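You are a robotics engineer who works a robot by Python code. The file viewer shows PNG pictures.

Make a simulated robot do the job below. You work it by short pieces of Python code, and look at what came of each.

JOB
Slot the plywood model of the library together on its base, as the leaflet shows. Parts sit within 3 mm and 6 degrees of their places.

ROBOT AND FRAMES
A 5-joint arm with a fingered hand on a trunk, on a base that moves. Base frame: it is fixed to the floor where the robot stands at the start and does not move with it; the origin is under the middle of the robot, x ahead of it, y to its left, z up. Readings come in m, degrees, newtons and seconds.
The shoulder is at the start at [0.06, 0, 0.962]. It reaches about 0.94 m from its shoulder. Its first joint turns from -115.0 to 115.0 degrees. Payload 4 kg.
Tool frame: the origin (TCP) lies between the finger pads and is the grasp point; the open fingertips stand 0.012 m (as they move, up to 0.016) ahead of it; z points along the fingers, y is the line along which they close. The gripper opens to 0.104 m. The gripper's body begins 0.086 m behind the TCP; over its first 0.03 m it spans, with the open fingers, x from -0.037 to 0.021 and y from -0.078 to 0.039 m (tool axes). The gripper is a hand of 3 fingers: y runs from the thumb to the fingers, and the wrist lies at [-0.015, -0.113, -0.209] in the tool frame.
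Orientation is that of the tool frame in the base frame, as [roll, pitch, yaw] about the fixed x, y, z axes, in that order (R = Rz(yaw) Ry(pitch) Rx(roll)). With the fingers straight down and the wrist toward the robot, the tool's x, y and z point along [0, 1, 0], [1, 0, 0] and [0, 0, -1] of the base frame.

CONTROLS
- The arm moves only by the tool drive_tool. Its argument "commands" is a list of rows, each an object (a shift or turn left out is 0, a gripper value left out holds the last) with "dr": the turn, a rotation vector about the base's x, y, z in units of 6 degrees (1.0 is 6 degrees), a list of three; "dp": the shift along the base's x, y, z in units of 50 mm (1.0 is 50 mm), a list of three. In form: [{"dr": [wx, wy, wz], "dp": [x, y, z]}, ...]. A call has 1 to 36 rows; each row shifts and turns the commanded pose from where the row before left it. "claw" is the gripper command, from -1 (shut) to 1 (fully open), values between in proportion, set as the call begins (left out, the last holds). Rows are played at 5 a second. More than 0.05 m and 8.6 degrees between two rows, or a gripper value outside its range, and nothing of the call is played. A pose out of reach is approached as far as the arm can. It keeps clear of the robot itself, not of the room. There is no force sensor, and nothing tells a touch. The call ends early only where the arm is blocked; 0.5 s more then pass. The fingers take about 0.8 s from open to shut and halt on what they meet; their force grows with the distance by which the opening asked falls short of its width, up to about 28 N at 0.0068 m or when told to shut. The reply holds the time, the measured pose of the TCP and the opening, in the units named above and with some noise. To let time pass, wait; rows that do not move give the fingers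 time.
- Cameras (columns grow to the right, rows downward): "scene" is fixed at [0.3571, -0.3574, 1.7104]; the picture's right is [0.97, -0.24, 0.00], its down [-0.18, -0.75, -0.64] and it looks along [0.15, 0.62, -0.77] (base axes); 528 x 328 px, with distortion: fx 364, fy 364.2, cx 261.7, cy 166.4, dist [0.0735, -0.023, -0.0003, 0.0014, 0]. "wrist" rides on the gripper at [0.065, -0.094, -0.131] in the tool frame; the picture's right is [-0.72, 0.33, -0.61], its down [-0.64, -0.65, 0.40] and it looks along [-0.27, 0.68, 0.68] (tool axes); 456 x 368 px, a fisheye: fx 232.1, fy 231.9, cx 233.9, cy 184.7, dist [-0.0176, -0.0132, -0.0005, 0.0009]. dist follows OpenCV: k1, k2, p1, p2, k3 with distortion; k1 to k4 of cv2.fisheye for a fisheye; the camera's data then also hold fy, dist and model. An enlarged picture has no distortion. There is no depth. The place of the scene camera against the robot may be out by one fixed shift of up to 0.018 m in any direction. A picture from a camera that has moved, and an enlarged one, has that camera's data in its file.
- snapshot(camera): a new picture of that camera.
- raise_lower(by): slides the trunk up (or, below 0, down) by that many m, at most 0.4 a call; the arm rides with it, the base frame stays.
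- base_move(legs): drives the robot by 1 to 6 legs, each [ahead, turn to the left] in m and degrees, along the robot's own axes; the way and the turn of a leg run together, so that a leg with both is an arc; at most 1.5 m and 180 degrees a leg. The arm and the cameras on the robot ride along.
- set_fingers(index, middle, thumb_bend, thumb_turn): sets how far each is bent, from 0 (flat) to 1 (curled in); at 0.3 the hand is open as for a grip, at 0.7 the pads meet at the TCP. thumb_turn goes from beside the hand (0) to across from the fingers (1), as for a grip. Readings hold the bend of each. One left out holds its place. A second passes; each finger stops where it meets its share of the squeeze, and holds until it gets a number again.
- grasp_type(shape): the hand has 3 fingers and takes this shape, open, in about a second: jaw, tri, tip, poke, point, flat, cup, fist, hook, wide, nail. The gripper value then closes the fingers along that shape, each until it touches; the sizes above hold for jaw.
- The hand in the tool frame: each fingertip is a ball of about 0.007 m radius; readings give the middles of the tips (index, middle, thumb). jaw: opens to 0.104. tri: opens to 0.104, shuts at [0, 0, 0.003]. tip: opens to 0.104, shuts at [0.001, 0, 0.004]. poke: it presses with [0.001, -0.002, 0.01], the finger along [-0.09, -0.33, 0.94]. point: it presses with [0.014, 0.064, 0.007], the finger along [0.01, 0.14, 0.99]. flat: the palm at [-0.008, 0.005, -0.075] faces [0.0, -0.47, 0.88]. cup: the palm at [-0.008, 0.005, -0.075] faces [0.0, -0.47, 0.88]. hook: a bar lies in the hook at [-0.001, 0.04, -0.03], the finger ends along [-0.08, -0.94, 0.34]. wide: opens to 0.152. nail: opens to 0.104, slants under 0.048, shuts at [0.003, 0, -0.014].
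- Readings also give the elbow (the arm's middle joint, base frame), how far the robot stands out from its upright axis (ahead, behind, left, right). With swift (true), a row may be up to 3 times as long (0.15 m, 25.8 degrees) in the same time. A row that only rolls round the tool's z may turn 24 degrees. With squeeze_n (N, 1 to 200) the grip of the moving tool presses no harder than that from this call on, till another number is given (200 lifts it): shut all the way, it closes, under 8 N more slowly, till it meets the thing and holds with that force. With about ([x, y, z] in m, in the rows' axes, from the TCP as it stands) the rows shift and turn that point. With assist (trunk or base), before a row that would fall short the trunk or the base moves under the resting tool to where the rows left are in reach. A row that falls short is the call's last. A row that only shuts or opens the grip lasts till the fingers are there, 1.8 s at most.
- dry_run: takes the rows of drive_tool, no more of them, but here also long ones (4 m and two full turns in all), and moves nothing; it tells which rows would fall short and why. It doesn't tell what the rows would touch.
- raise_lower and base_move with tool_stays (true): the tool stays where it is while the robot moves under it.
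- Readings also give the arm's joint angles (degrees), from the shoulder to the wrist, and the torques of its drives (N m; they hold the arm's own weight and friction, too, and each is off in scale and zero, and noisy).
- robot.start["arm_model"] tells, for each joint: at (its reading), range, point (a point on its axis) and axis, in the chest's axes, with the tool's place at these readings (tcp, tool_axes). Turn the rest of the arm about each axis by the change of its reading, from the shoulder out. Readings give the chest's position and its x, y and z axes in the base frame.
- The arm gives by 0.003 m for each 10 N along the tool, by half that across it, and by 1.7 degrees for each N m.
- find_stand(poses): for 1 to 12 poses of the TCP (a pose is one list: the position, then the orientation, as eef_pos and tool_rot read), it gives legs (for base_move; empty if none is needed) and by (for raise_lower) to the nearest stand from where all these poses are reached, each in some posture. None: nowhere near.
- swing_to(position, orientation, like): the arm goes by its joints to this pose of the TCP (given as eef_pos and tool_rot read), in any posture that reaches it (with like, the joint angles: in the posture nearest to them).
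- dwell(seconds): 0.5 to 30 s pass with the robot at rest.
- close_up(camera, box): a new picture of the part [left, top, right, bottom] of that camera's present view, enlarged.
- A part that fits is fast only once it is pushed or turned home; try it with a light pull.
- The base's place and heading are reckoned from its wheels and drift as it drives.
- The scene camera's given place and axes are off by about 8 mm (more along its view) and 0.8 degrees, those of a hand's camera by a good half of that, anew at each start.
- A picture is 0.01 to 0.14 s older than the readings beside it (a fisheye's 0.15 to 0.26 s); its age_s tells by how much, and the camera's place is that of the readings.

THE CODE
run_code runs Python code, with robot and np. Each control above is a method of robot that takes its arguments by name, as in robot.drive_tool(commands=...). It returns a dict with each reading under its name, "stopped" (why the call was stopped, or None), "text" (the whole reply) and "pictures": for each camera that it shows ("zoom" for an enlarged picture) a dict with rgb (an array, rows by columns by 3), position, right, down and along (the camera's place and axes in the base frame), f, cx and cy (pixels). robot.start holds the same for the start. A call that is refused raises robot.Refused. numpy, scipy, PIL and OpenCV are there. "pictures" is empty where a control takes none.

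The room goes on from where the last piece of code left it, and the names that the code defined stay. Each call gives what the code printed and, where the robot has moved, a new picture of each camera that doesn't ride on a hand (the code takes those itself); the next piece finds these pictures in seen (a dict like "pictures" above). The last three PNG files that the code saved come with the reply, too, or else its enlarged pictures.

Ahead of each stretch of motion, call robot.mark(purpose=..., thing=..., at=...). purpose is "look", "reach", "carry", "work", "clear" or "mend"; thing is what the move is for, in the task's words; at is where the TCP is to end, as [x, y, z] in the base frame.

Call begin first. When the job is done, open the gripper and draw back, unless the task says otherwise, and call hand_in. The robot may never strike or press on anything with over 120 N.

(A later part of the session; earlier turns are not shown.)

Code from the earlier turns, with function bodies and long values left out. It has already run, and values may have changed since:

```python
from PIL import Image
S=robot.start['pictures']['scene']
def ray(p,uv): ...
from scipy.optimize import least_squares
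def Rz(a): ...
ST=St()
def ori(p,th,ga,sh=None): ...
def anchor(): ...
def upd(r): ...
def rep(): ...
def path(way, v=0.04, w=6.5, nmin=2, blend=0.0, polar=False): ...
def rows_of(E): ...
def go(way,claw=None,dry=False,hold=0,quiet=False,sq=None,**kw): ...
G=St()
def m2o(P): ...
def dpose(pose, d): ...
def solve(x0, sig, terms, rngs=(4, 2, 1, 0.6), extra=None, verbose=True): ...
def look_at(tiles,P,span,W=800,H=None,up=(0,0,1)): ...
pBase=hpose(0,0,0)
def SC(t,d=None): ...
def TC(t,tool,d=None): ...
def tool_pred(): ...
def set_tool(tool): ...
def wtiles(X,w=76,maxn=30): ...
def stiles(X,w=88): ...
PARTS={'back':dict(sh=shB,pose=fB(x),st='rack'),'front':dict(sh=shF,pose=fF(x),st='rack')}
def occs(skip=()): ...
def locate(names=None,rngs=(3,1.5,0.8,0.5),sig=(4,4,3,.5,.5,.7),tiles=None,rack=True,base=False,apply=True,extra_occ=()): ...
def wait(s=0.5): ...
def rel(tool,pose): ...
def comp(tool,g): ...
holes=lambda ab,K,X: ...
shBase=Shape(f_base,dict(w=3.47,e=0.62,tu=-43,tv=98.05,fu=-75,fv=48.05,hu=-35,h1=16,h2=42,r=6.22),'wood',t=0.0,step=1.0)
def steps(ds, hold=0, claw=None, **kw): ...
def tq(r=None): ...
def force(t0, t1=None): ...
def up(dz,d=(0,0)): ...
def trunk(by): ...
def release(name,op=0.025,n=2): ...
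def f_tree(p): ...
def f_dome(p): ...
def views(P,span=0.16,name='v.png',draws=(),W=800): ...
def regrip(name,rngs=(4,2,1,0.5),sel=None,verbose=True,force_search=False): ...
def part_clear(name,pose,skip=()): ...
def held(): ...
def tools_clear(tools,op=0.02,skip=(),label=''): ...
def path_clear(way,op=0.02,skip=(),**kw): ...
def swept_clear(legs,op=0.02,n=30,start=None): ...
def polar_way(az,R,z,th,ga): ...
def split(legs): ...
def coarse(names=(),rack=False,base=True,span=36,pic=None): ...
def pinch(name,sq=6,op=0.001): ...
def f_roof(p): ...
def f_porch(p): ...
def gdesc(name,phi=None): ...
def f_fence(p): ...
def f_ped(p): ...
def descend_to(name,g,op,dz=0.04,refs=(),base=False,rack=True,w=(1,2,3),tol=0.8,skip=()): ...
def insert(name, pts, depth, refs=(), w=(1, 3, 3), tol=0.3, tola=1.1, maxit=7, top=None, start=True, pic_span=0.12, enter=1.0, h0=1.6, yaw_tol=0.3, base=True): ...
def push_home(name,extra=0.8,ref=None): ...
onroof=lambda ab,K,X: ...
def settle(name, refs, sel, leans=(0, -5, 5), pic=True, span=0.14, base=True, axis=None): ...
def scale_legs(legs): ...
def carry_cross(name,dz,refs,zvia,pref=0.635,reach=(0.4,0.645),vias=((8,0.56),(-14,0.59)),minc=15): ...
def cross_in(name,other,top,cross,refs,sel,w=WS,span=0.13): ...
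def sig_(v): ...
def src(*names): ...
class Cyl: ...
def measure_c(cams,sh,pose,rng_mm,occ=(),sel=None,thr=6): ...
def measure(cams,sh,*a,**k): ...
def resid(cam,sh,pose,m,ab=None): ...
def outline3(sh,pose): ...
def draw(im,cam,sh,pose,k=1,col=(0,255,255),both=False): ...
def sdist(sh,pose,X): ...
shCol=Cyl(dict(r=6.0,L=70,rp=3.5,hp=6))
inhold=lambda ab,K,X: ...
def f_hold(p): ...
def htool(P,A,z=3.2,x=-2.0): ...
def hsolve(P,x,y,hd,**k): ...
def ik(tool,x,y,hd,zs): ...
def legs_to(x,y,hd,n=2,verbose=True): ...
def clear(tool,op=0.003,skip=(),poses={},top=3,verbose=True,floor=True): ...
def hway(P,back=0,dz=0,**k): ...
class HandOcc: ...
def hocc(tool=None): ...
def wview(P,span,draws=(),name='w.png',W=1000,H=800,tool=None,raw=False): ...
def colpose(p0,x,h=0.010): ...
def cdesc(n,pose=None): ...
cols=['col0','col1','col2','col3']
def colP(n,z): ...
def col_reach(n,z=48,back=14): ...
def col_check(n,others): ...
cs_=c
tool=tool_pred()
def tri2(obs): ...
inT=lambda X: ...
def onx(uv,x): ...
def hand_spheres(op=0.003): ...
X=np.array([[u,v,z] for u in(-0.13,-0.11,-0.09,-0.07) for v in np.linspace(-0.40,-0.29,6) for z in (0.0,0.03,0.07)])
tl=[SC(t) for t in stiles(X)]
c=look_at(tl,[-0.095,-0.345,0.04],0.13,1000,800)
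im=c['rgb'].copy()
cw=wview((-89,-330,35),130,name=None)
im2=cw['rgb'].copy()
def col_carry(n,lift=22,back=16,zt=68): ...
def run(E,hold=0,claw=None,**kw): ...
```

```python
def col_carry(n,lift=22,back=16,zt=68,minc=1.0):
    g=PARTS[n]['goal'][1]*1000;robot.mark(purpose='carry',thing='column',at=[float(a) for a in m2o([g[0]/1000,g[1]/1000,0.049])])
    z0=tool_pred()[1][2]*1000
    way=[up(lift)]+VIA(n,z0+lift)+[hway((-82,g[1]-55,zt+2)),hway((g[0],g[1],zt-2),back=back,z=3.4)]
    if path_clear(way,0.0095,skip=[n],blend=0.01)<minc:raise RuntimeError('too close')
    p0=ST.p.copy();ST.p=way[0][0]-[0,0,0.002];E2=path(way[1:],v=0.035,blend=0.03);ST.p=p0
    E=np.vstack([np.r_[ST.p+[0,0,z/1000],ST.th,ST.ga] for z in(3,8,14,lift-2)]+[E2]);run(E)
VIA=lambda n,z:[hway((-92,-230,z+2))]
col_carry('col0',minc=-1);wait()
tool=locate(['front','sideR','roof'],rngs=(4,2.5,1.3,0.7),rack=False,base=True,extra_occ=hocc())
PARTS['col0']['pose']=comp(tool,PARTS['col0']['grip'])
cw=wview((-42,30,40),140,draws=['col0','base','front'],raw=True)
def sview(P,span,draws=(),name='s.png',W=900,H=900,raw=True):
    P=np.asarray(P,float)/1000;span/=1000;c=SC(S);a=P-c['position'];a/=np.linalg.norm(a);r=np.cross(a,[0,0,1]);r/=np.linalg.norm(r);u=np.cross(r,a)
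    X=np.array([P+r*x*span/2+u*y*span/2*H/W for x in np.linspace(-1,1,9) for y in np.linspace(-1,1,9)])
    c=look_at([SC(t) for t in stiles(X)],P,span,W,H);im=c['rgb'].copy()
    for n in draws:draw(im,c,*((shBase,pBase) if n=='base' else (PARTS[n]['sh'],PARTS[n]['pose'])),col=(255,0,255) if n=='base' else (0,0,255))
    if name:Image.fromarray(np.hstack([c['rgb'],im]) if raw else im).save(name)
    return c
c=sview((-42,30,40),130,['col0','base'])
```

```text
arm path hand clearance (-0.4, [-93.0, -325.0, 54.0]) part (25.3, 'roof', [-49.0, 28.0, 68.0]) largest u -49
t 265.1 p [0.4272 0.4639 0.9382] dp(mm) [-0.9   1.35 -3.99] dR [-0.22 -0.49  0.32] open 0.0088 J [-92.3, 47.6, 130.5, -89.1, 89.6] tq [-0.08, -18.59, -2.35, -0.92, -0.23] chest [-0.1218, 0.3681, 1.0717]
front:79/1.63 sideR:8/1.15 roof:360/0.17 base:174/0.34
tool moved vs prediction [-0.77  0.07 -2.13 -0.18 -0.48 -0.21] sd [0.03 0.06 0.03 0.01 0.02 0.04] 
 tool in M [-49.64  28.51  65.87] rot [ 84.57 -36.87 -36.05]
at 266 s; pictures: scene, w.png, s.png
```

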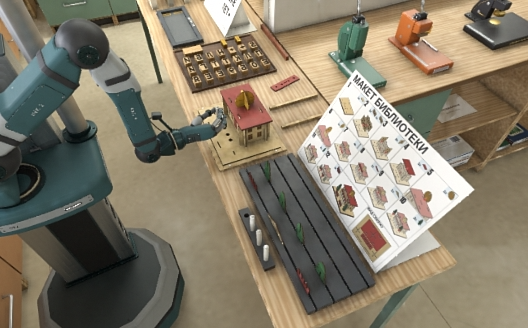

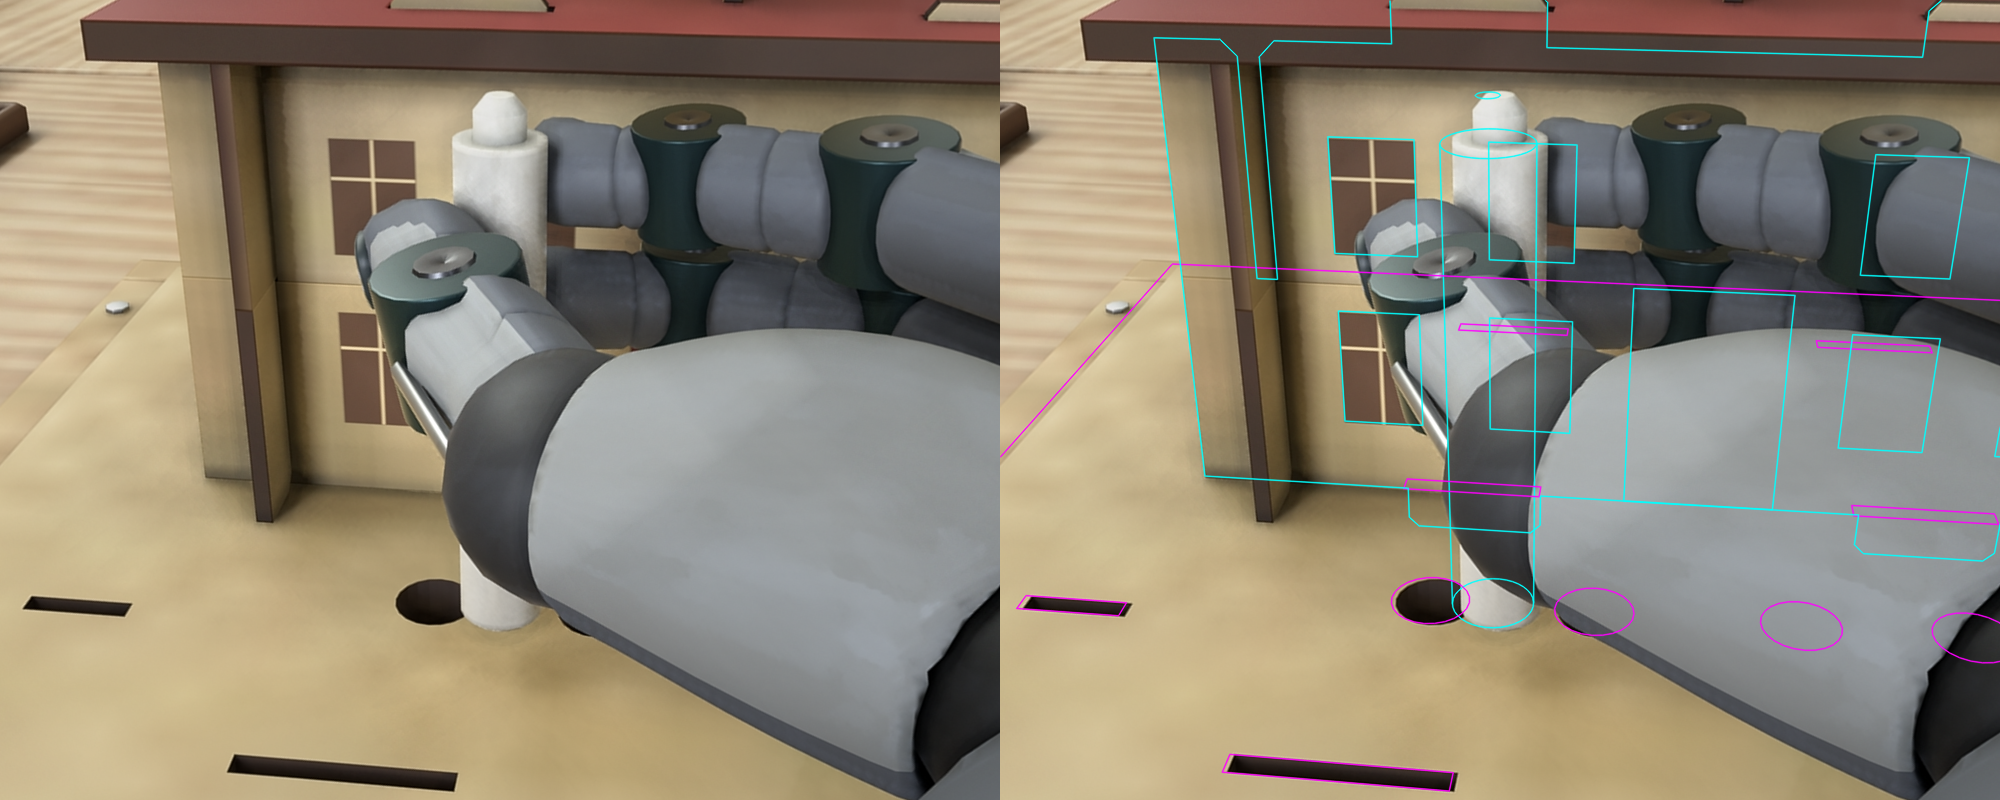

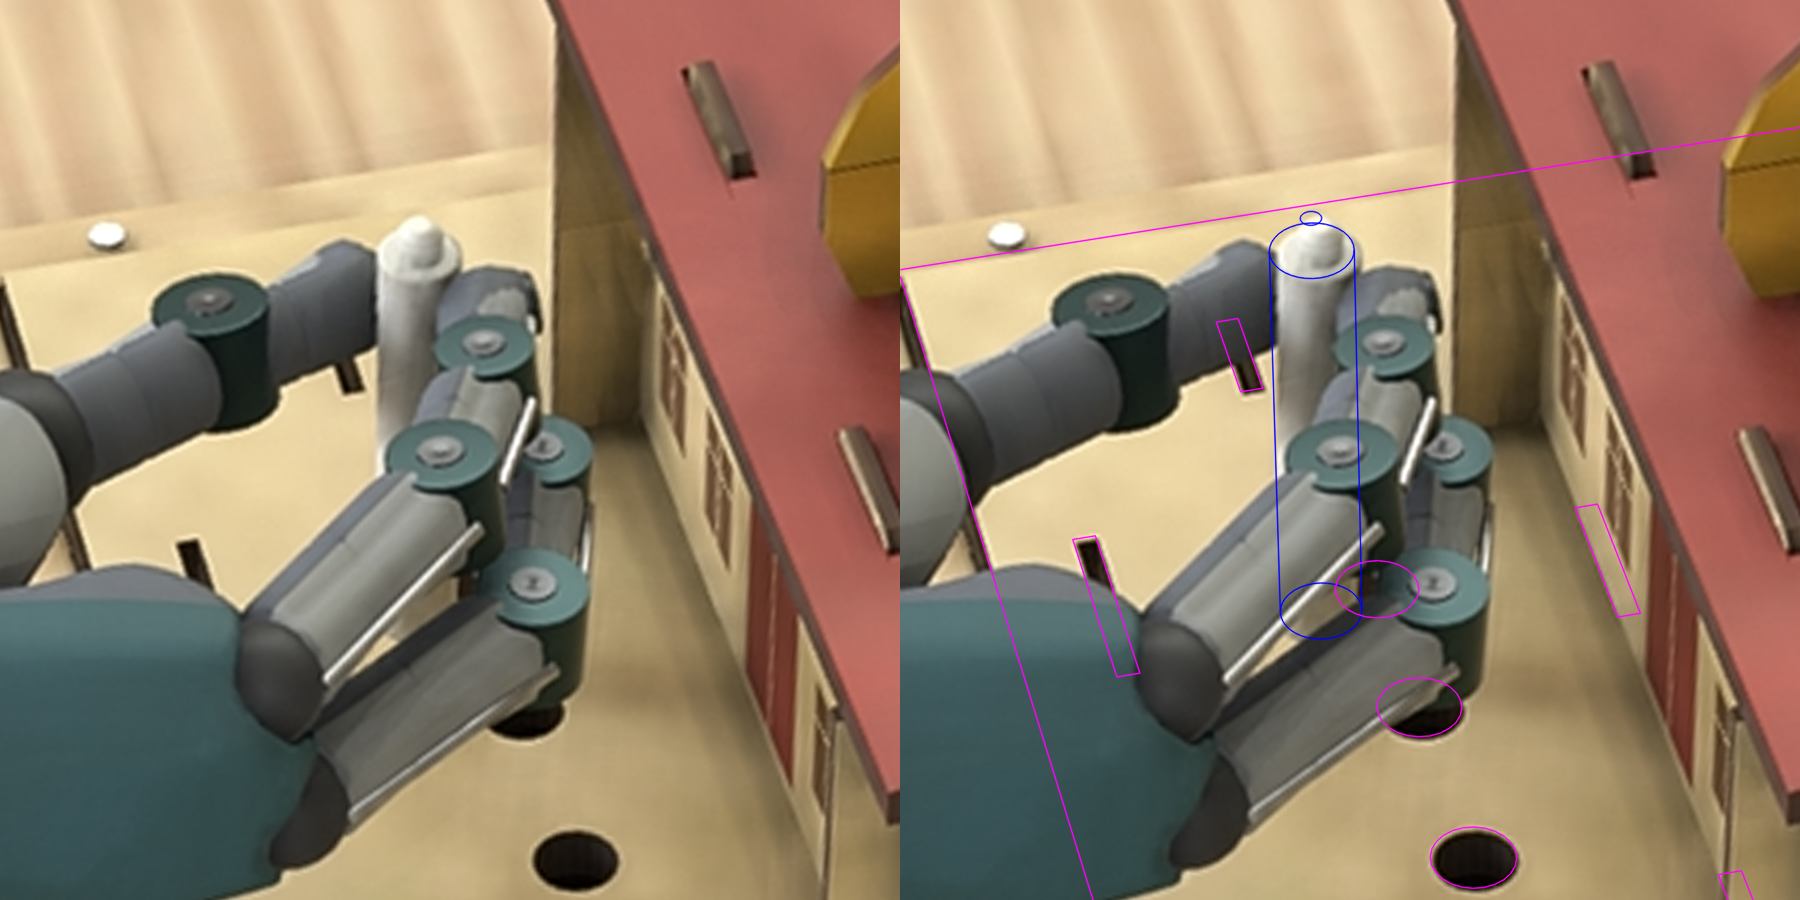

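```python
def ctrack(n,refs=('front',),rngs=(2.5,1.3,0.7,0.4),sigp=(2,2,1,2,2),pic=True,zmin=0.0015,held=True,verbose=True):
    P=PARTS[n];tp0=tool_pred();p0=comp(tp0,P['grip']) if held else P['pose'];g0=rel(tp0,p0)
    X=[outline3(shCol,p0),outline3(shBase,pBase)[(shBase.K==1)&(outline3(shBase,pBase)[:,0]<-0.01)]]+[outline3(PARTS[r]['sh'],PARTS[r]['pose']) for r in refs]
    wt=wtiles(np.vstack(X));stl=stiles(outline3(shCol,p0));tl=lambda x:dpose(tp0,x[:6]);wc=lambda x,t:TC(t,tl(x));H=HandOcc(max(0.003,ST.r['opening']),pad=0.8)
    pp=lambda x:colpose(comp(tl(x),g0) if held else p0,x[6:11],0.057 if held else 0.005)
    oc=lambda r:(lambda x:occs([r,n])+[(shCol,pp(x)),(H,tl(x))]);sel=lambda ab,K,X:X[:,2]>zmin
    occ=lambda x:occs([n])+[(H,tl(x))]
    T=[dict(name='w',tiles=wt,cam=wc,sh=shCol,pose=pp,sel=sel,occ=occ,thr=4),dict(name='s',tiles=stl,cam=lambda x,t:SC(t),sh=shCol,pose=pp,sel=sel,occ=occ,thr=4,w=0.7)]
    T+=[dict(name=r,tiles=wt,cam=wc,sh=PARTS[r]['sh'],pose=lambda x,r=r:PARTS[r]['pose'],sel=lambda ab,K,X:(X[:,2]>0.002)&(X[:,2]<0.074),occ=oc(r),w=0.6) for r in refs]
    T.append(dict(name='base',tiles=wt,cam=wc,sh=shBase,pose=lambda x:pBase,sel=holes,occ=oc('')))
    x,sd=solve(np.zeros(11),np.r_[3,3,3,.4,.4,.6,sigp],T,rngs=rngs,verbose=verbose);tool,pose=tl(x),pp(x)
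    set_tool(tool);P['pose']=pose;P['grip']=rel(tool,pose);ST.last=dict(tool=tool,pose=pose,wt=wt,st=stl,terms=T,x=x)
    if verbose:print('tool vs pred',x[:6].round(2),'col vs pred',x[6:].round(2),'sd',sd[6:].round(2))
    print(cdesc(n))
    if pic:
        g=P['goal'][1];ims=[]
        for tls,fc,sp in(([TC(t,tool) for t in wt],g+[0,0,0.012],0.06),([TC(t,tool) for t in wt],g+[0,0,0.065],0.06),([SC(t) for t in stl],g+[0,0,0.06],0.07)):
            c=look_at(tls,fc,sp,600,600);im=c['rgb'].copy();draw(im,c,shCol,pose);draw(im,c,shBase,pBase,col=(255,0,255));ims.append(np.vstack([c['rgb'],im]))
        Image.fromarray(np.hstack(ims)).save('t.png')
    return pose
ctrack('col0');ctrack('col0',rngs=(1,0.5))
```

```text
w:33/0.20 s:30/0.24 front:20/0.56 base:111/0.13
tool vs pred [-0.46  0.6   0.4   0.   -0.12  0.11] col vs pred [ 1.13 -1.25  0.09  0.06  1.84] sd [0.25 0.05 0.08 0.33 0.53]
col0 foot [-47.35  30.04   9.01] shoulder [-46.36  30.23  79.  ] lean(u,v) [0.81 0.15]
w:33/0.20 s:30/0.23 front:38/4.10 base:111/0.10
tool vs pred [ 0.17  0.03 -0.04 -0.02  0.03  0.05] col vs pred [-0.12 -0.02  0.03 -0.03  0.18] sd [0.24 0.04 0.08 0.29 0.53]
col0 foot [-47.5   30.01   8.99] shoulder [-46.27  30.25  78.98] lean(u,v) [1.01 0.2 ]
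at 266 s; pictures: t.png
```

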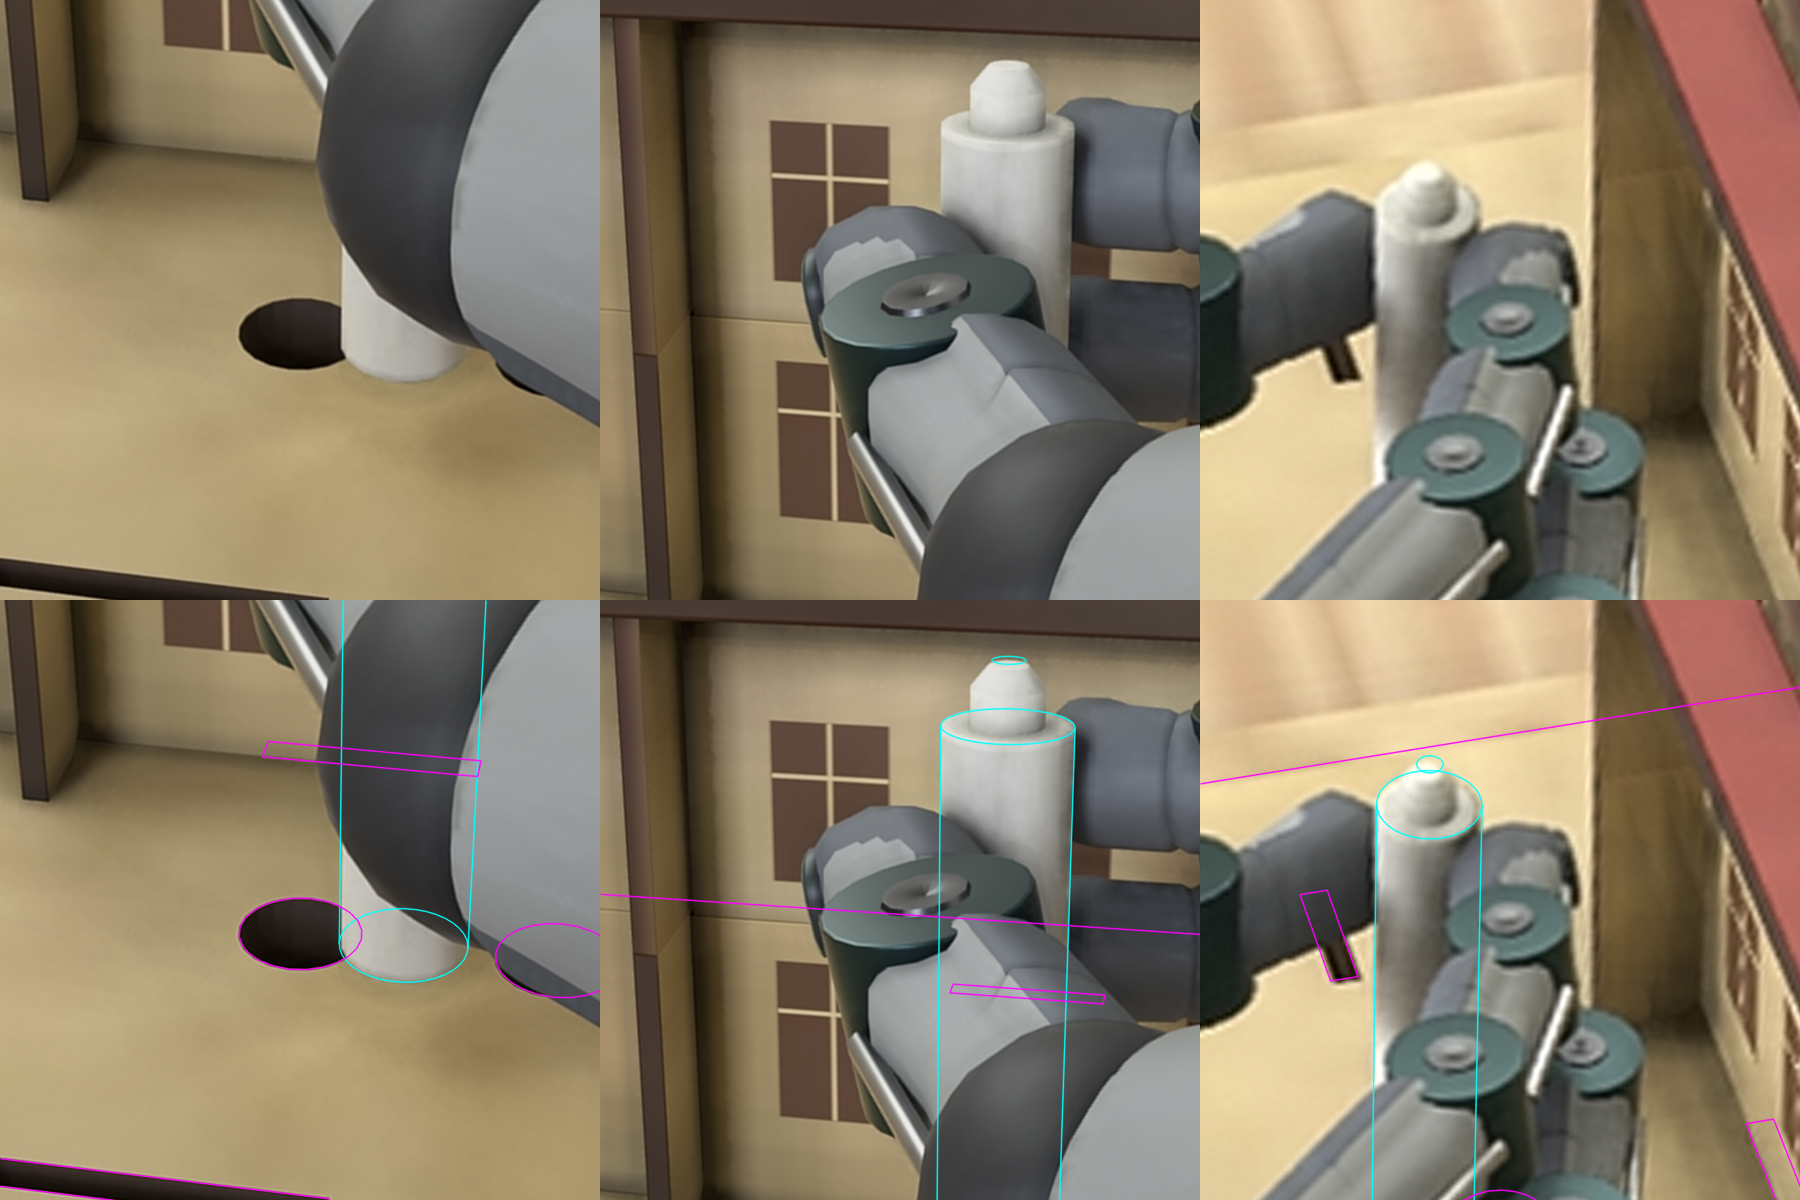

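```python
def col_way(n,foot):
    g=PARTS[n]['grip'];foot=np.asarray(foot,float)/1000
    def F(x):
        R=G.tilt@Rz(-G.a)@ori(m2o(x[:3]),x[3],x[4])[0];ps=comp((R,x[:3]),g);return np.r_[(ps[1]-foot)*1000,ps[0][:2,1]*57.3]
    x=least_squares(F,np.r_[tool_pred()[1],ST.th,ST.ga]).x;return (m2o(x[:3]),x[3],x[4])
g=PARTS['col0']['goal'][1]*1000
way=[col_way('col0',[g[0]-1,g[1]-1,4.5]),col_way('col0',[g[0],g[1],1.8])];print(way,ST.th,ST.ga)
if path_clear(way,0.0095,skip=['col0'])>2:
    go(way,v=0.008,blend=0.002);wait();ctrack('col0',refs=())
```

```text
[(array([0.4375, 0.4743, 0.9376]), np.float64(88.49945080468287), np.float64(89.9629381732099)), (array([0.4384, 0.4754, 0.9349]), np.float64(88.4992458232632), np.float64(89.96304368378712))] 89.52910937512398 89.88083889008789
   arm path hand clearance (10.2, [-39.0, 40.0, 61.0]) part (13.9, 'roof', [-38.0, 41.0, 59.0]) largest u -38
t 266.9 p [0.4405 0.4785 0.9326] dp(mm) [ 2.12  3.12 -2.34] dR [-0.1  -0.32  0.18] open 0.0095 J [-93.4, 49.8, 127.0, -88.5, 89.8] tq [0.46, -17.97, -3.19, -1.02, -0.19] chest [-0.1219, 0.3682, 1.0717]
w:31/0.20 s:27/0.19 base:104/0.20
tool vs pred [ 2.45  0.42 -0.06  0.21  0.08  0.15] col vs pred [-0.27 -0.04 -0.13  0.99 -0.04] sd [0.41 0.06 0.12 0.34 0.75]
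col0 foot [-32.86  43.59   1.62] shoulder [-32.81  42.13  71.61] lean(u,v) [ 0.04 -1.2 ]
at 267 s; pictures: scene, t.png
```

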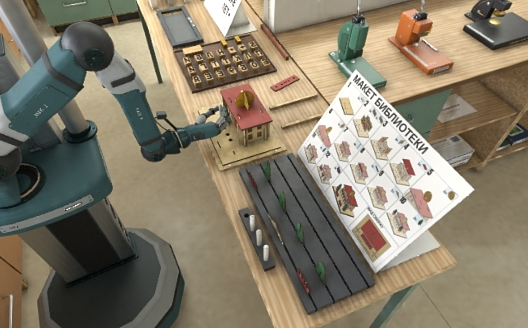

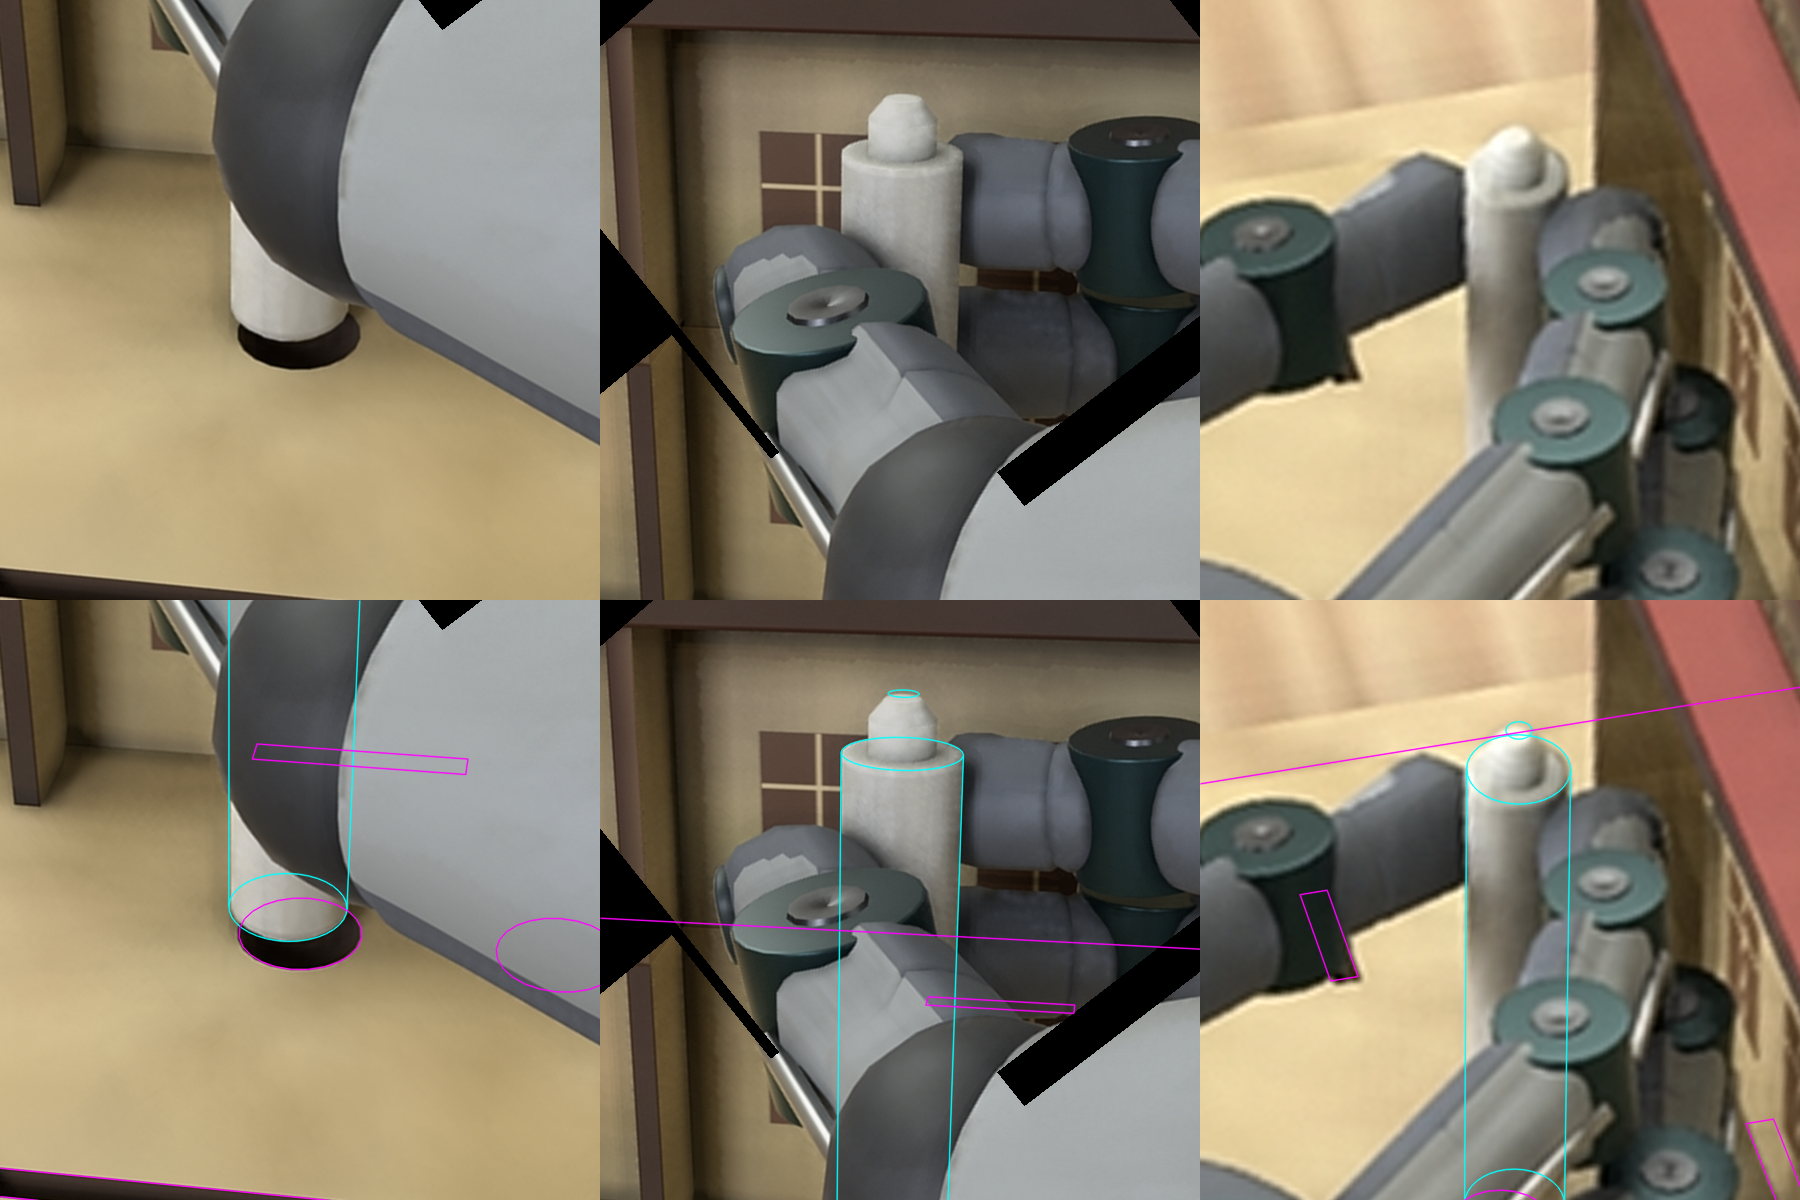

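```python
def cerr(n,z=0.0):
    P=PARTS[n];d=(P['pose'][1]-P['goal'][1])*1000;return np.r_[d[:2],P['pose'][1][2]*1000]
e=cerr('col0');steps([[-e[0]*0.9,-e[1]*0.9,0.9-e[2]]]);wait();rep();ctrack('col0',refs=(),rngs=(1.5,0.7,0.4),sigp=(0.5,0.5,0.3,1,1),zmin=-0.002)
```

```text
t 268.5 p [0.4374 0.4771 0.9327] dp(mm) [ 0.79  3.33 -1.52] dR [-0.07 -0.21  0.1 ] open 0.0093 J [-93.3, 49.7, 127.4, -88.8, 89.8] tq [-0.07, -18.15, -3.18, -0.93, -0.17] chest [-0.1219, 0.3681, 1.0717]
w:34/0.19 s:31/0.18 base:104/0.14
tool vs pred [-0.34  0.24  1.28  0.1   0.04  0.05] col vs pred [-0.05 -0.   -0.03  0.01 -0.15] sd [0.31 0.05 0.09 0.31 0.81]
col0 foot [-35.06  42.51   2.15] shoulder [-35.15  40.9   72.13] lean(u,v) [-0.07 -1.32]
at 268 s; pictures: scene, t.png
```

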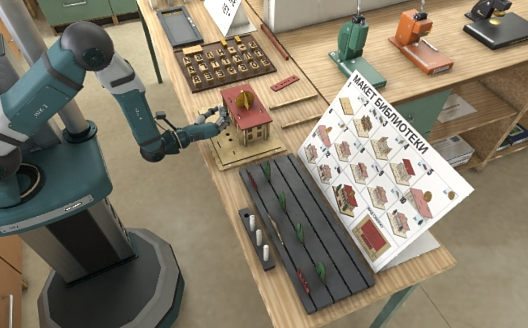

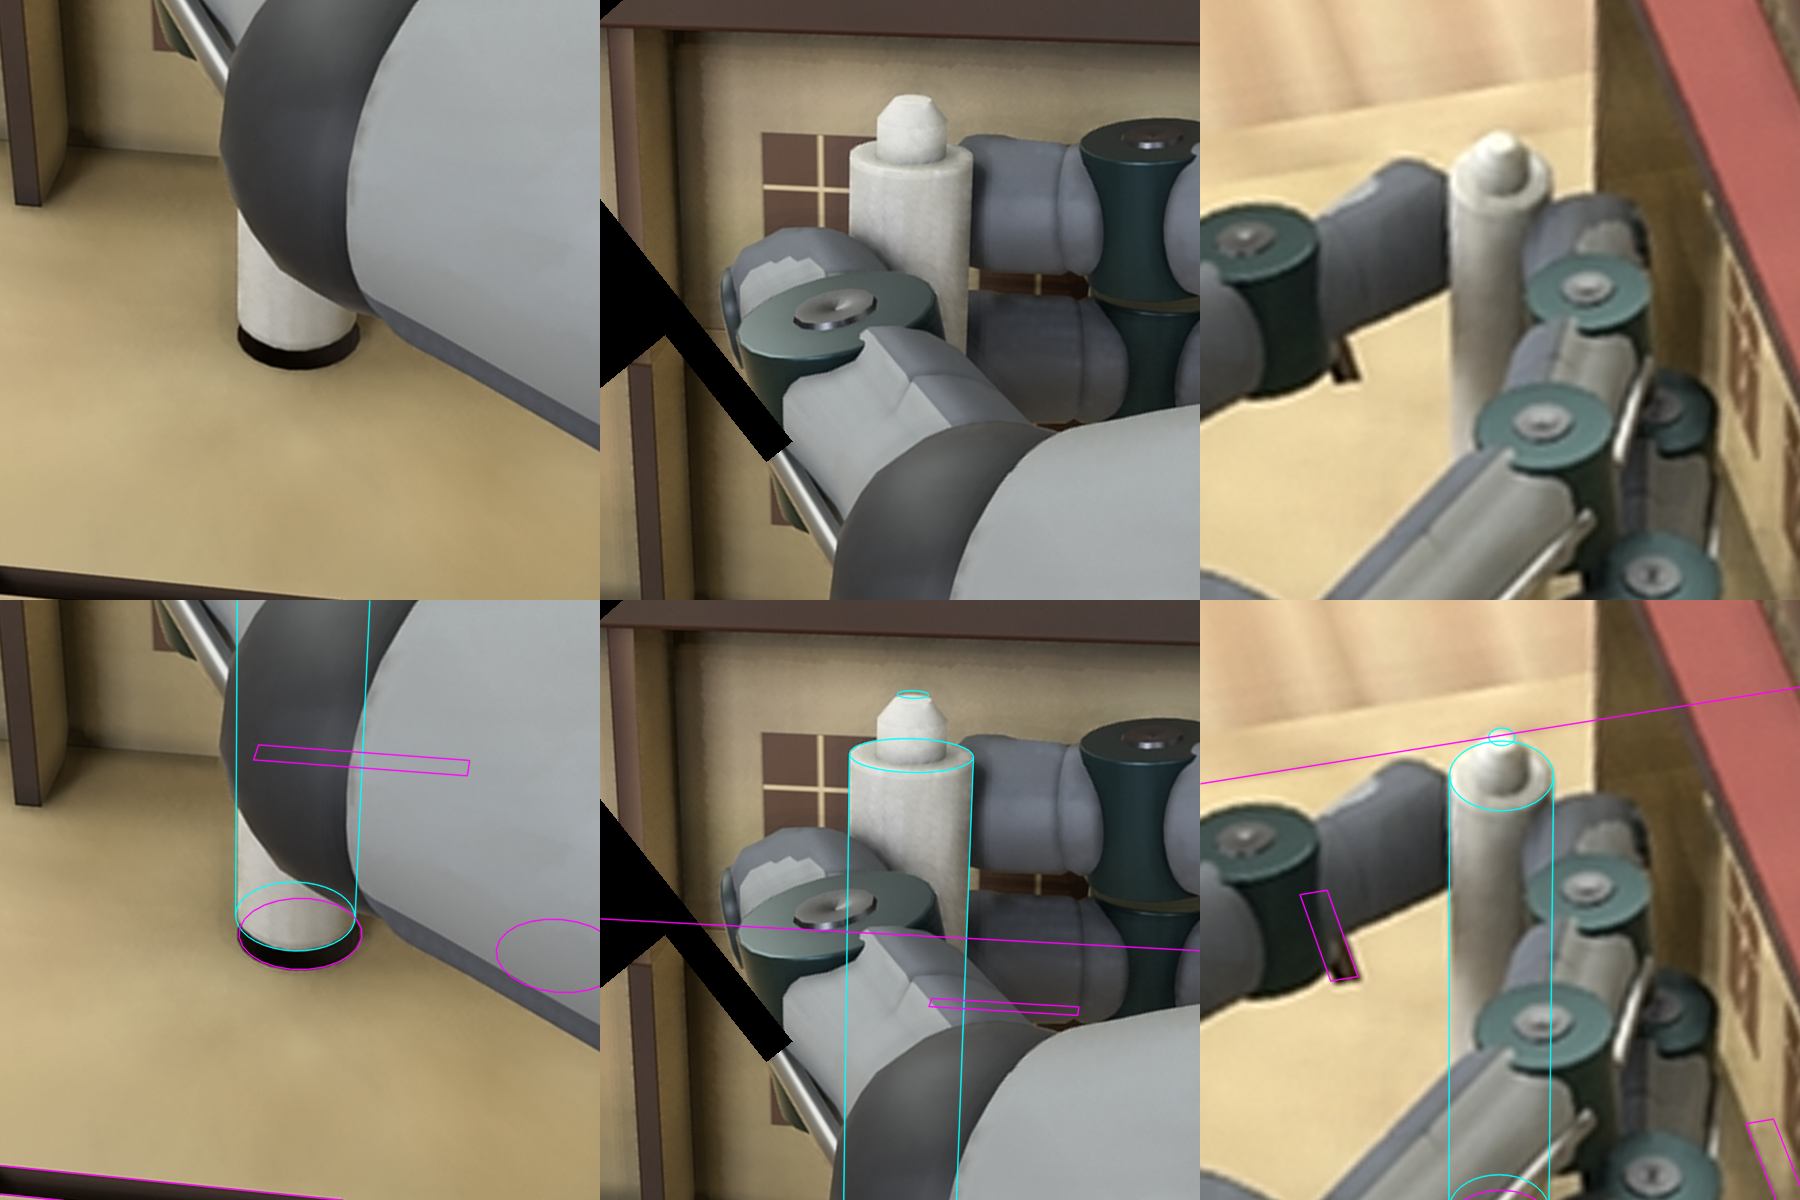

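```python
steps([[0,-0.45,-1.5],[0,-0.45,-3.5],[0,-0.4,-5.5]]);wait();rep();ctrack('col0',refs=(),rngs=(1.5,0.7,0.4),sigp=(0.5,0.5,1.5,1,1),zmin=0.001)
```

```text
t 269.9 p [0.4375 0.476  0.9259] dp(mm) [ 0.85  2.63 -2.82] dR [-0.14 -0.12  0.14] open 0.0093 J [-93.2, 50.8, 126.8, -89.4, 89.8] tq [-0.09, -18.68, -2.64, -1.02, -0.15] chest [-0.1219, 0.3681, 1.0717]
w:31/0.20 s:29/0.19 base:104/0.15
tool vs pred [ 0.43  0.04 -0.61 -0.05 -0.04  0.07] col vs pred [-0.04 -0.01  0.01  0.09  0.11] sd [0.33 0.05 0.1  0.31 0.68]
col0 foot [-34.74  42.19  -3.95] shoulder [-34.74  40.53  66.03] lean(u,v) [ 0.   -1.36]
at 270 s; pictures: scene, t.png
```

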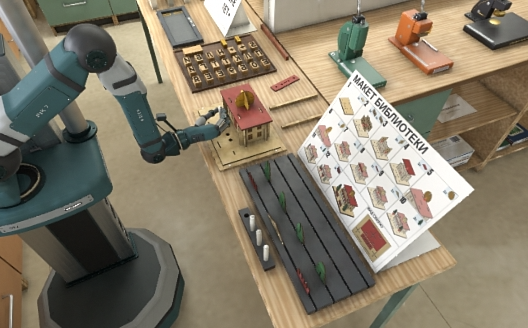

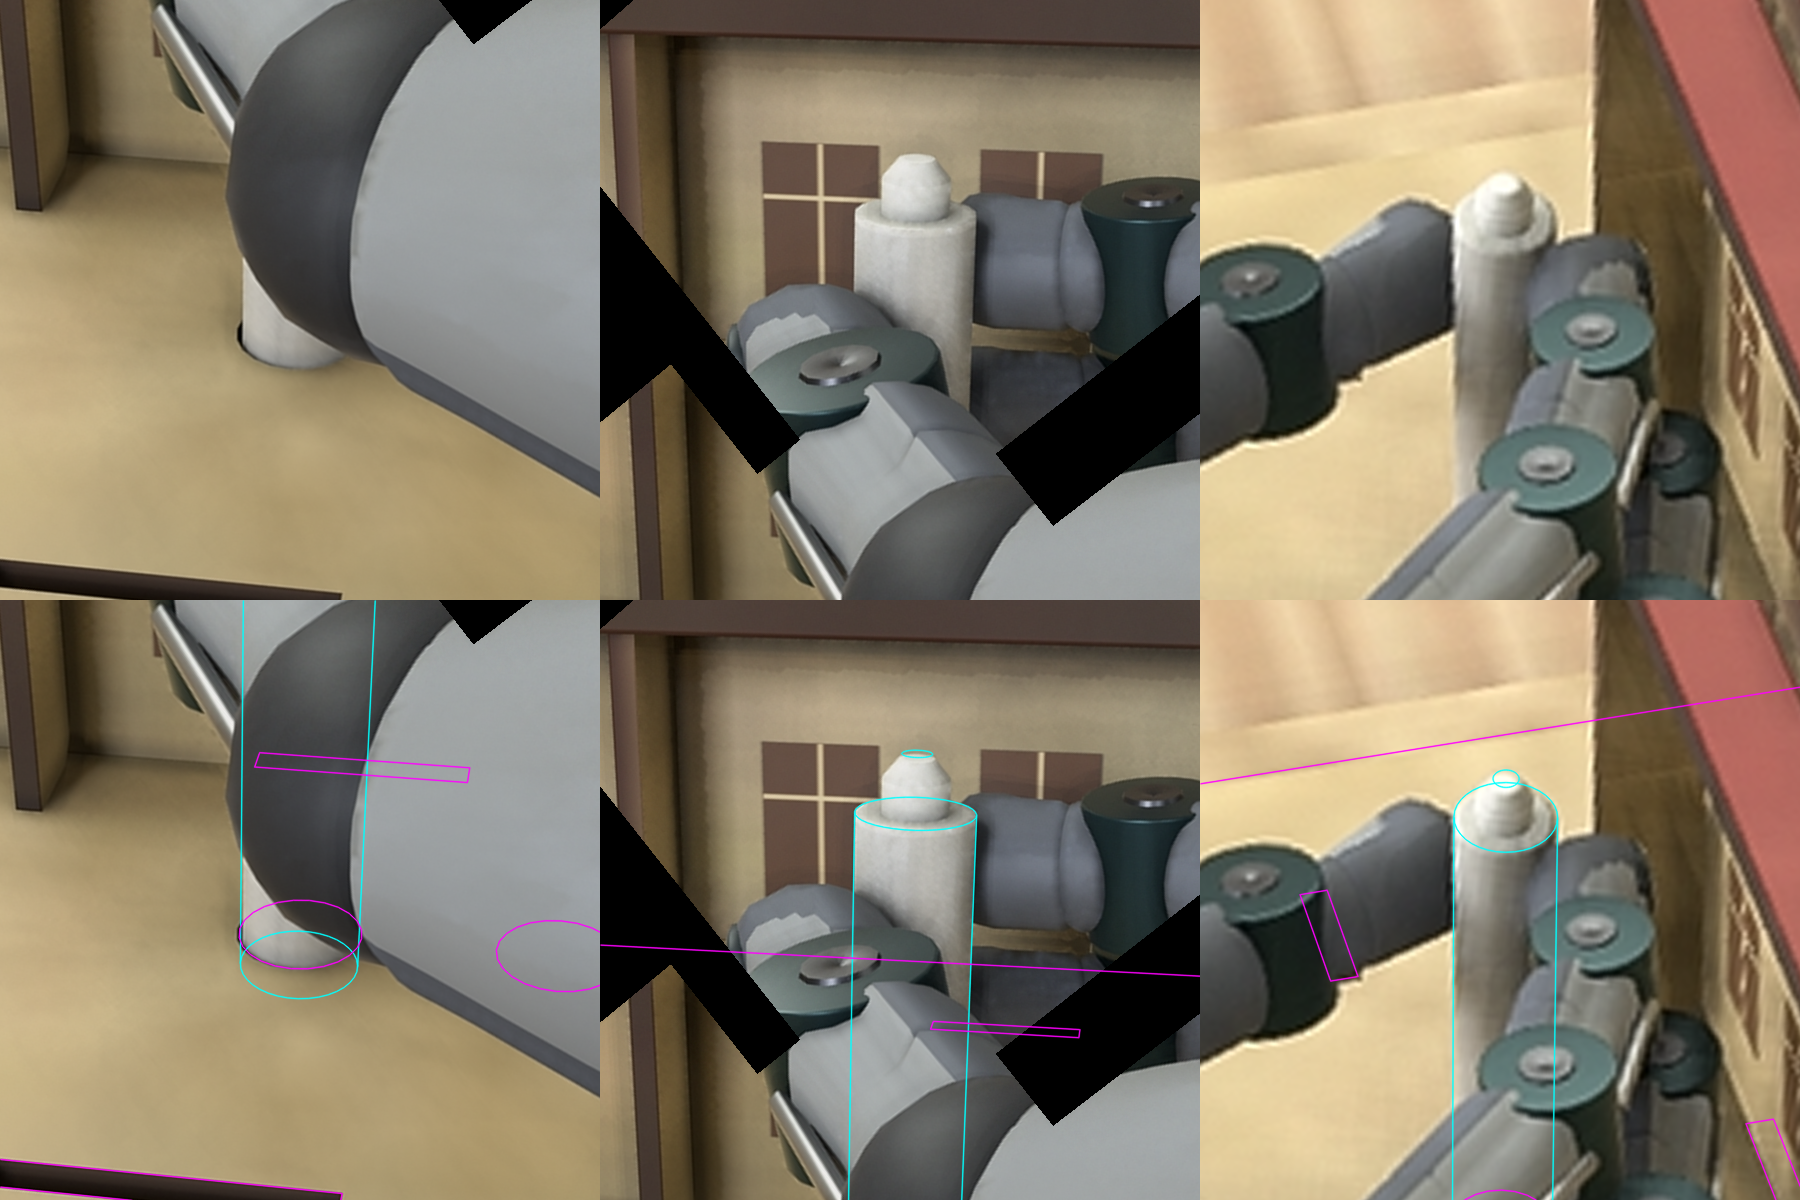

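```python
t0=tq();steps([[-0.1,0.5,-2],[-0.2,0.9,-4],[-0.2,1.1,-5.6]],hold=1);wait();rep();print(force(t0));ctrack('col0',refs=(),rngs=(2.5,1.5,0.7,0.4),sigp=(0.5,0.5,2.5,1,1),zmin=0.001)
```

```text
t 271.3 p [0.4375 0.4767 0.9228] dp(mm) [ 1.16  2.26 -0.32] dR [-0.1  -0.22  0.12] open 0.0087 J [-93.3, 51.8, 126.3, -89.9, 89.8] tq [0.03, -17.73, -1.64, -0.37, -0.25] chest [-0.122, 0.3681, 1.0717]
[0.3 0.2 2.8]
w:32/0.24 s:26/0.23 base:104/0.13
tool vs pred [ 0.2  -0.62  0.48  0.01 -0.08 -0.03] col vs pred [-0.06  0.02  0.58 -0.03  0.04] sd [0.33 0.06 0.1  0.32 0.72]
col0 foot [-34.75  42.67  -8.48] shoulder [-34.8   41.04  61.5 ] lean(u,v) [-0.04 -1.33]
at 271 s; pictures: scene, t.png
```

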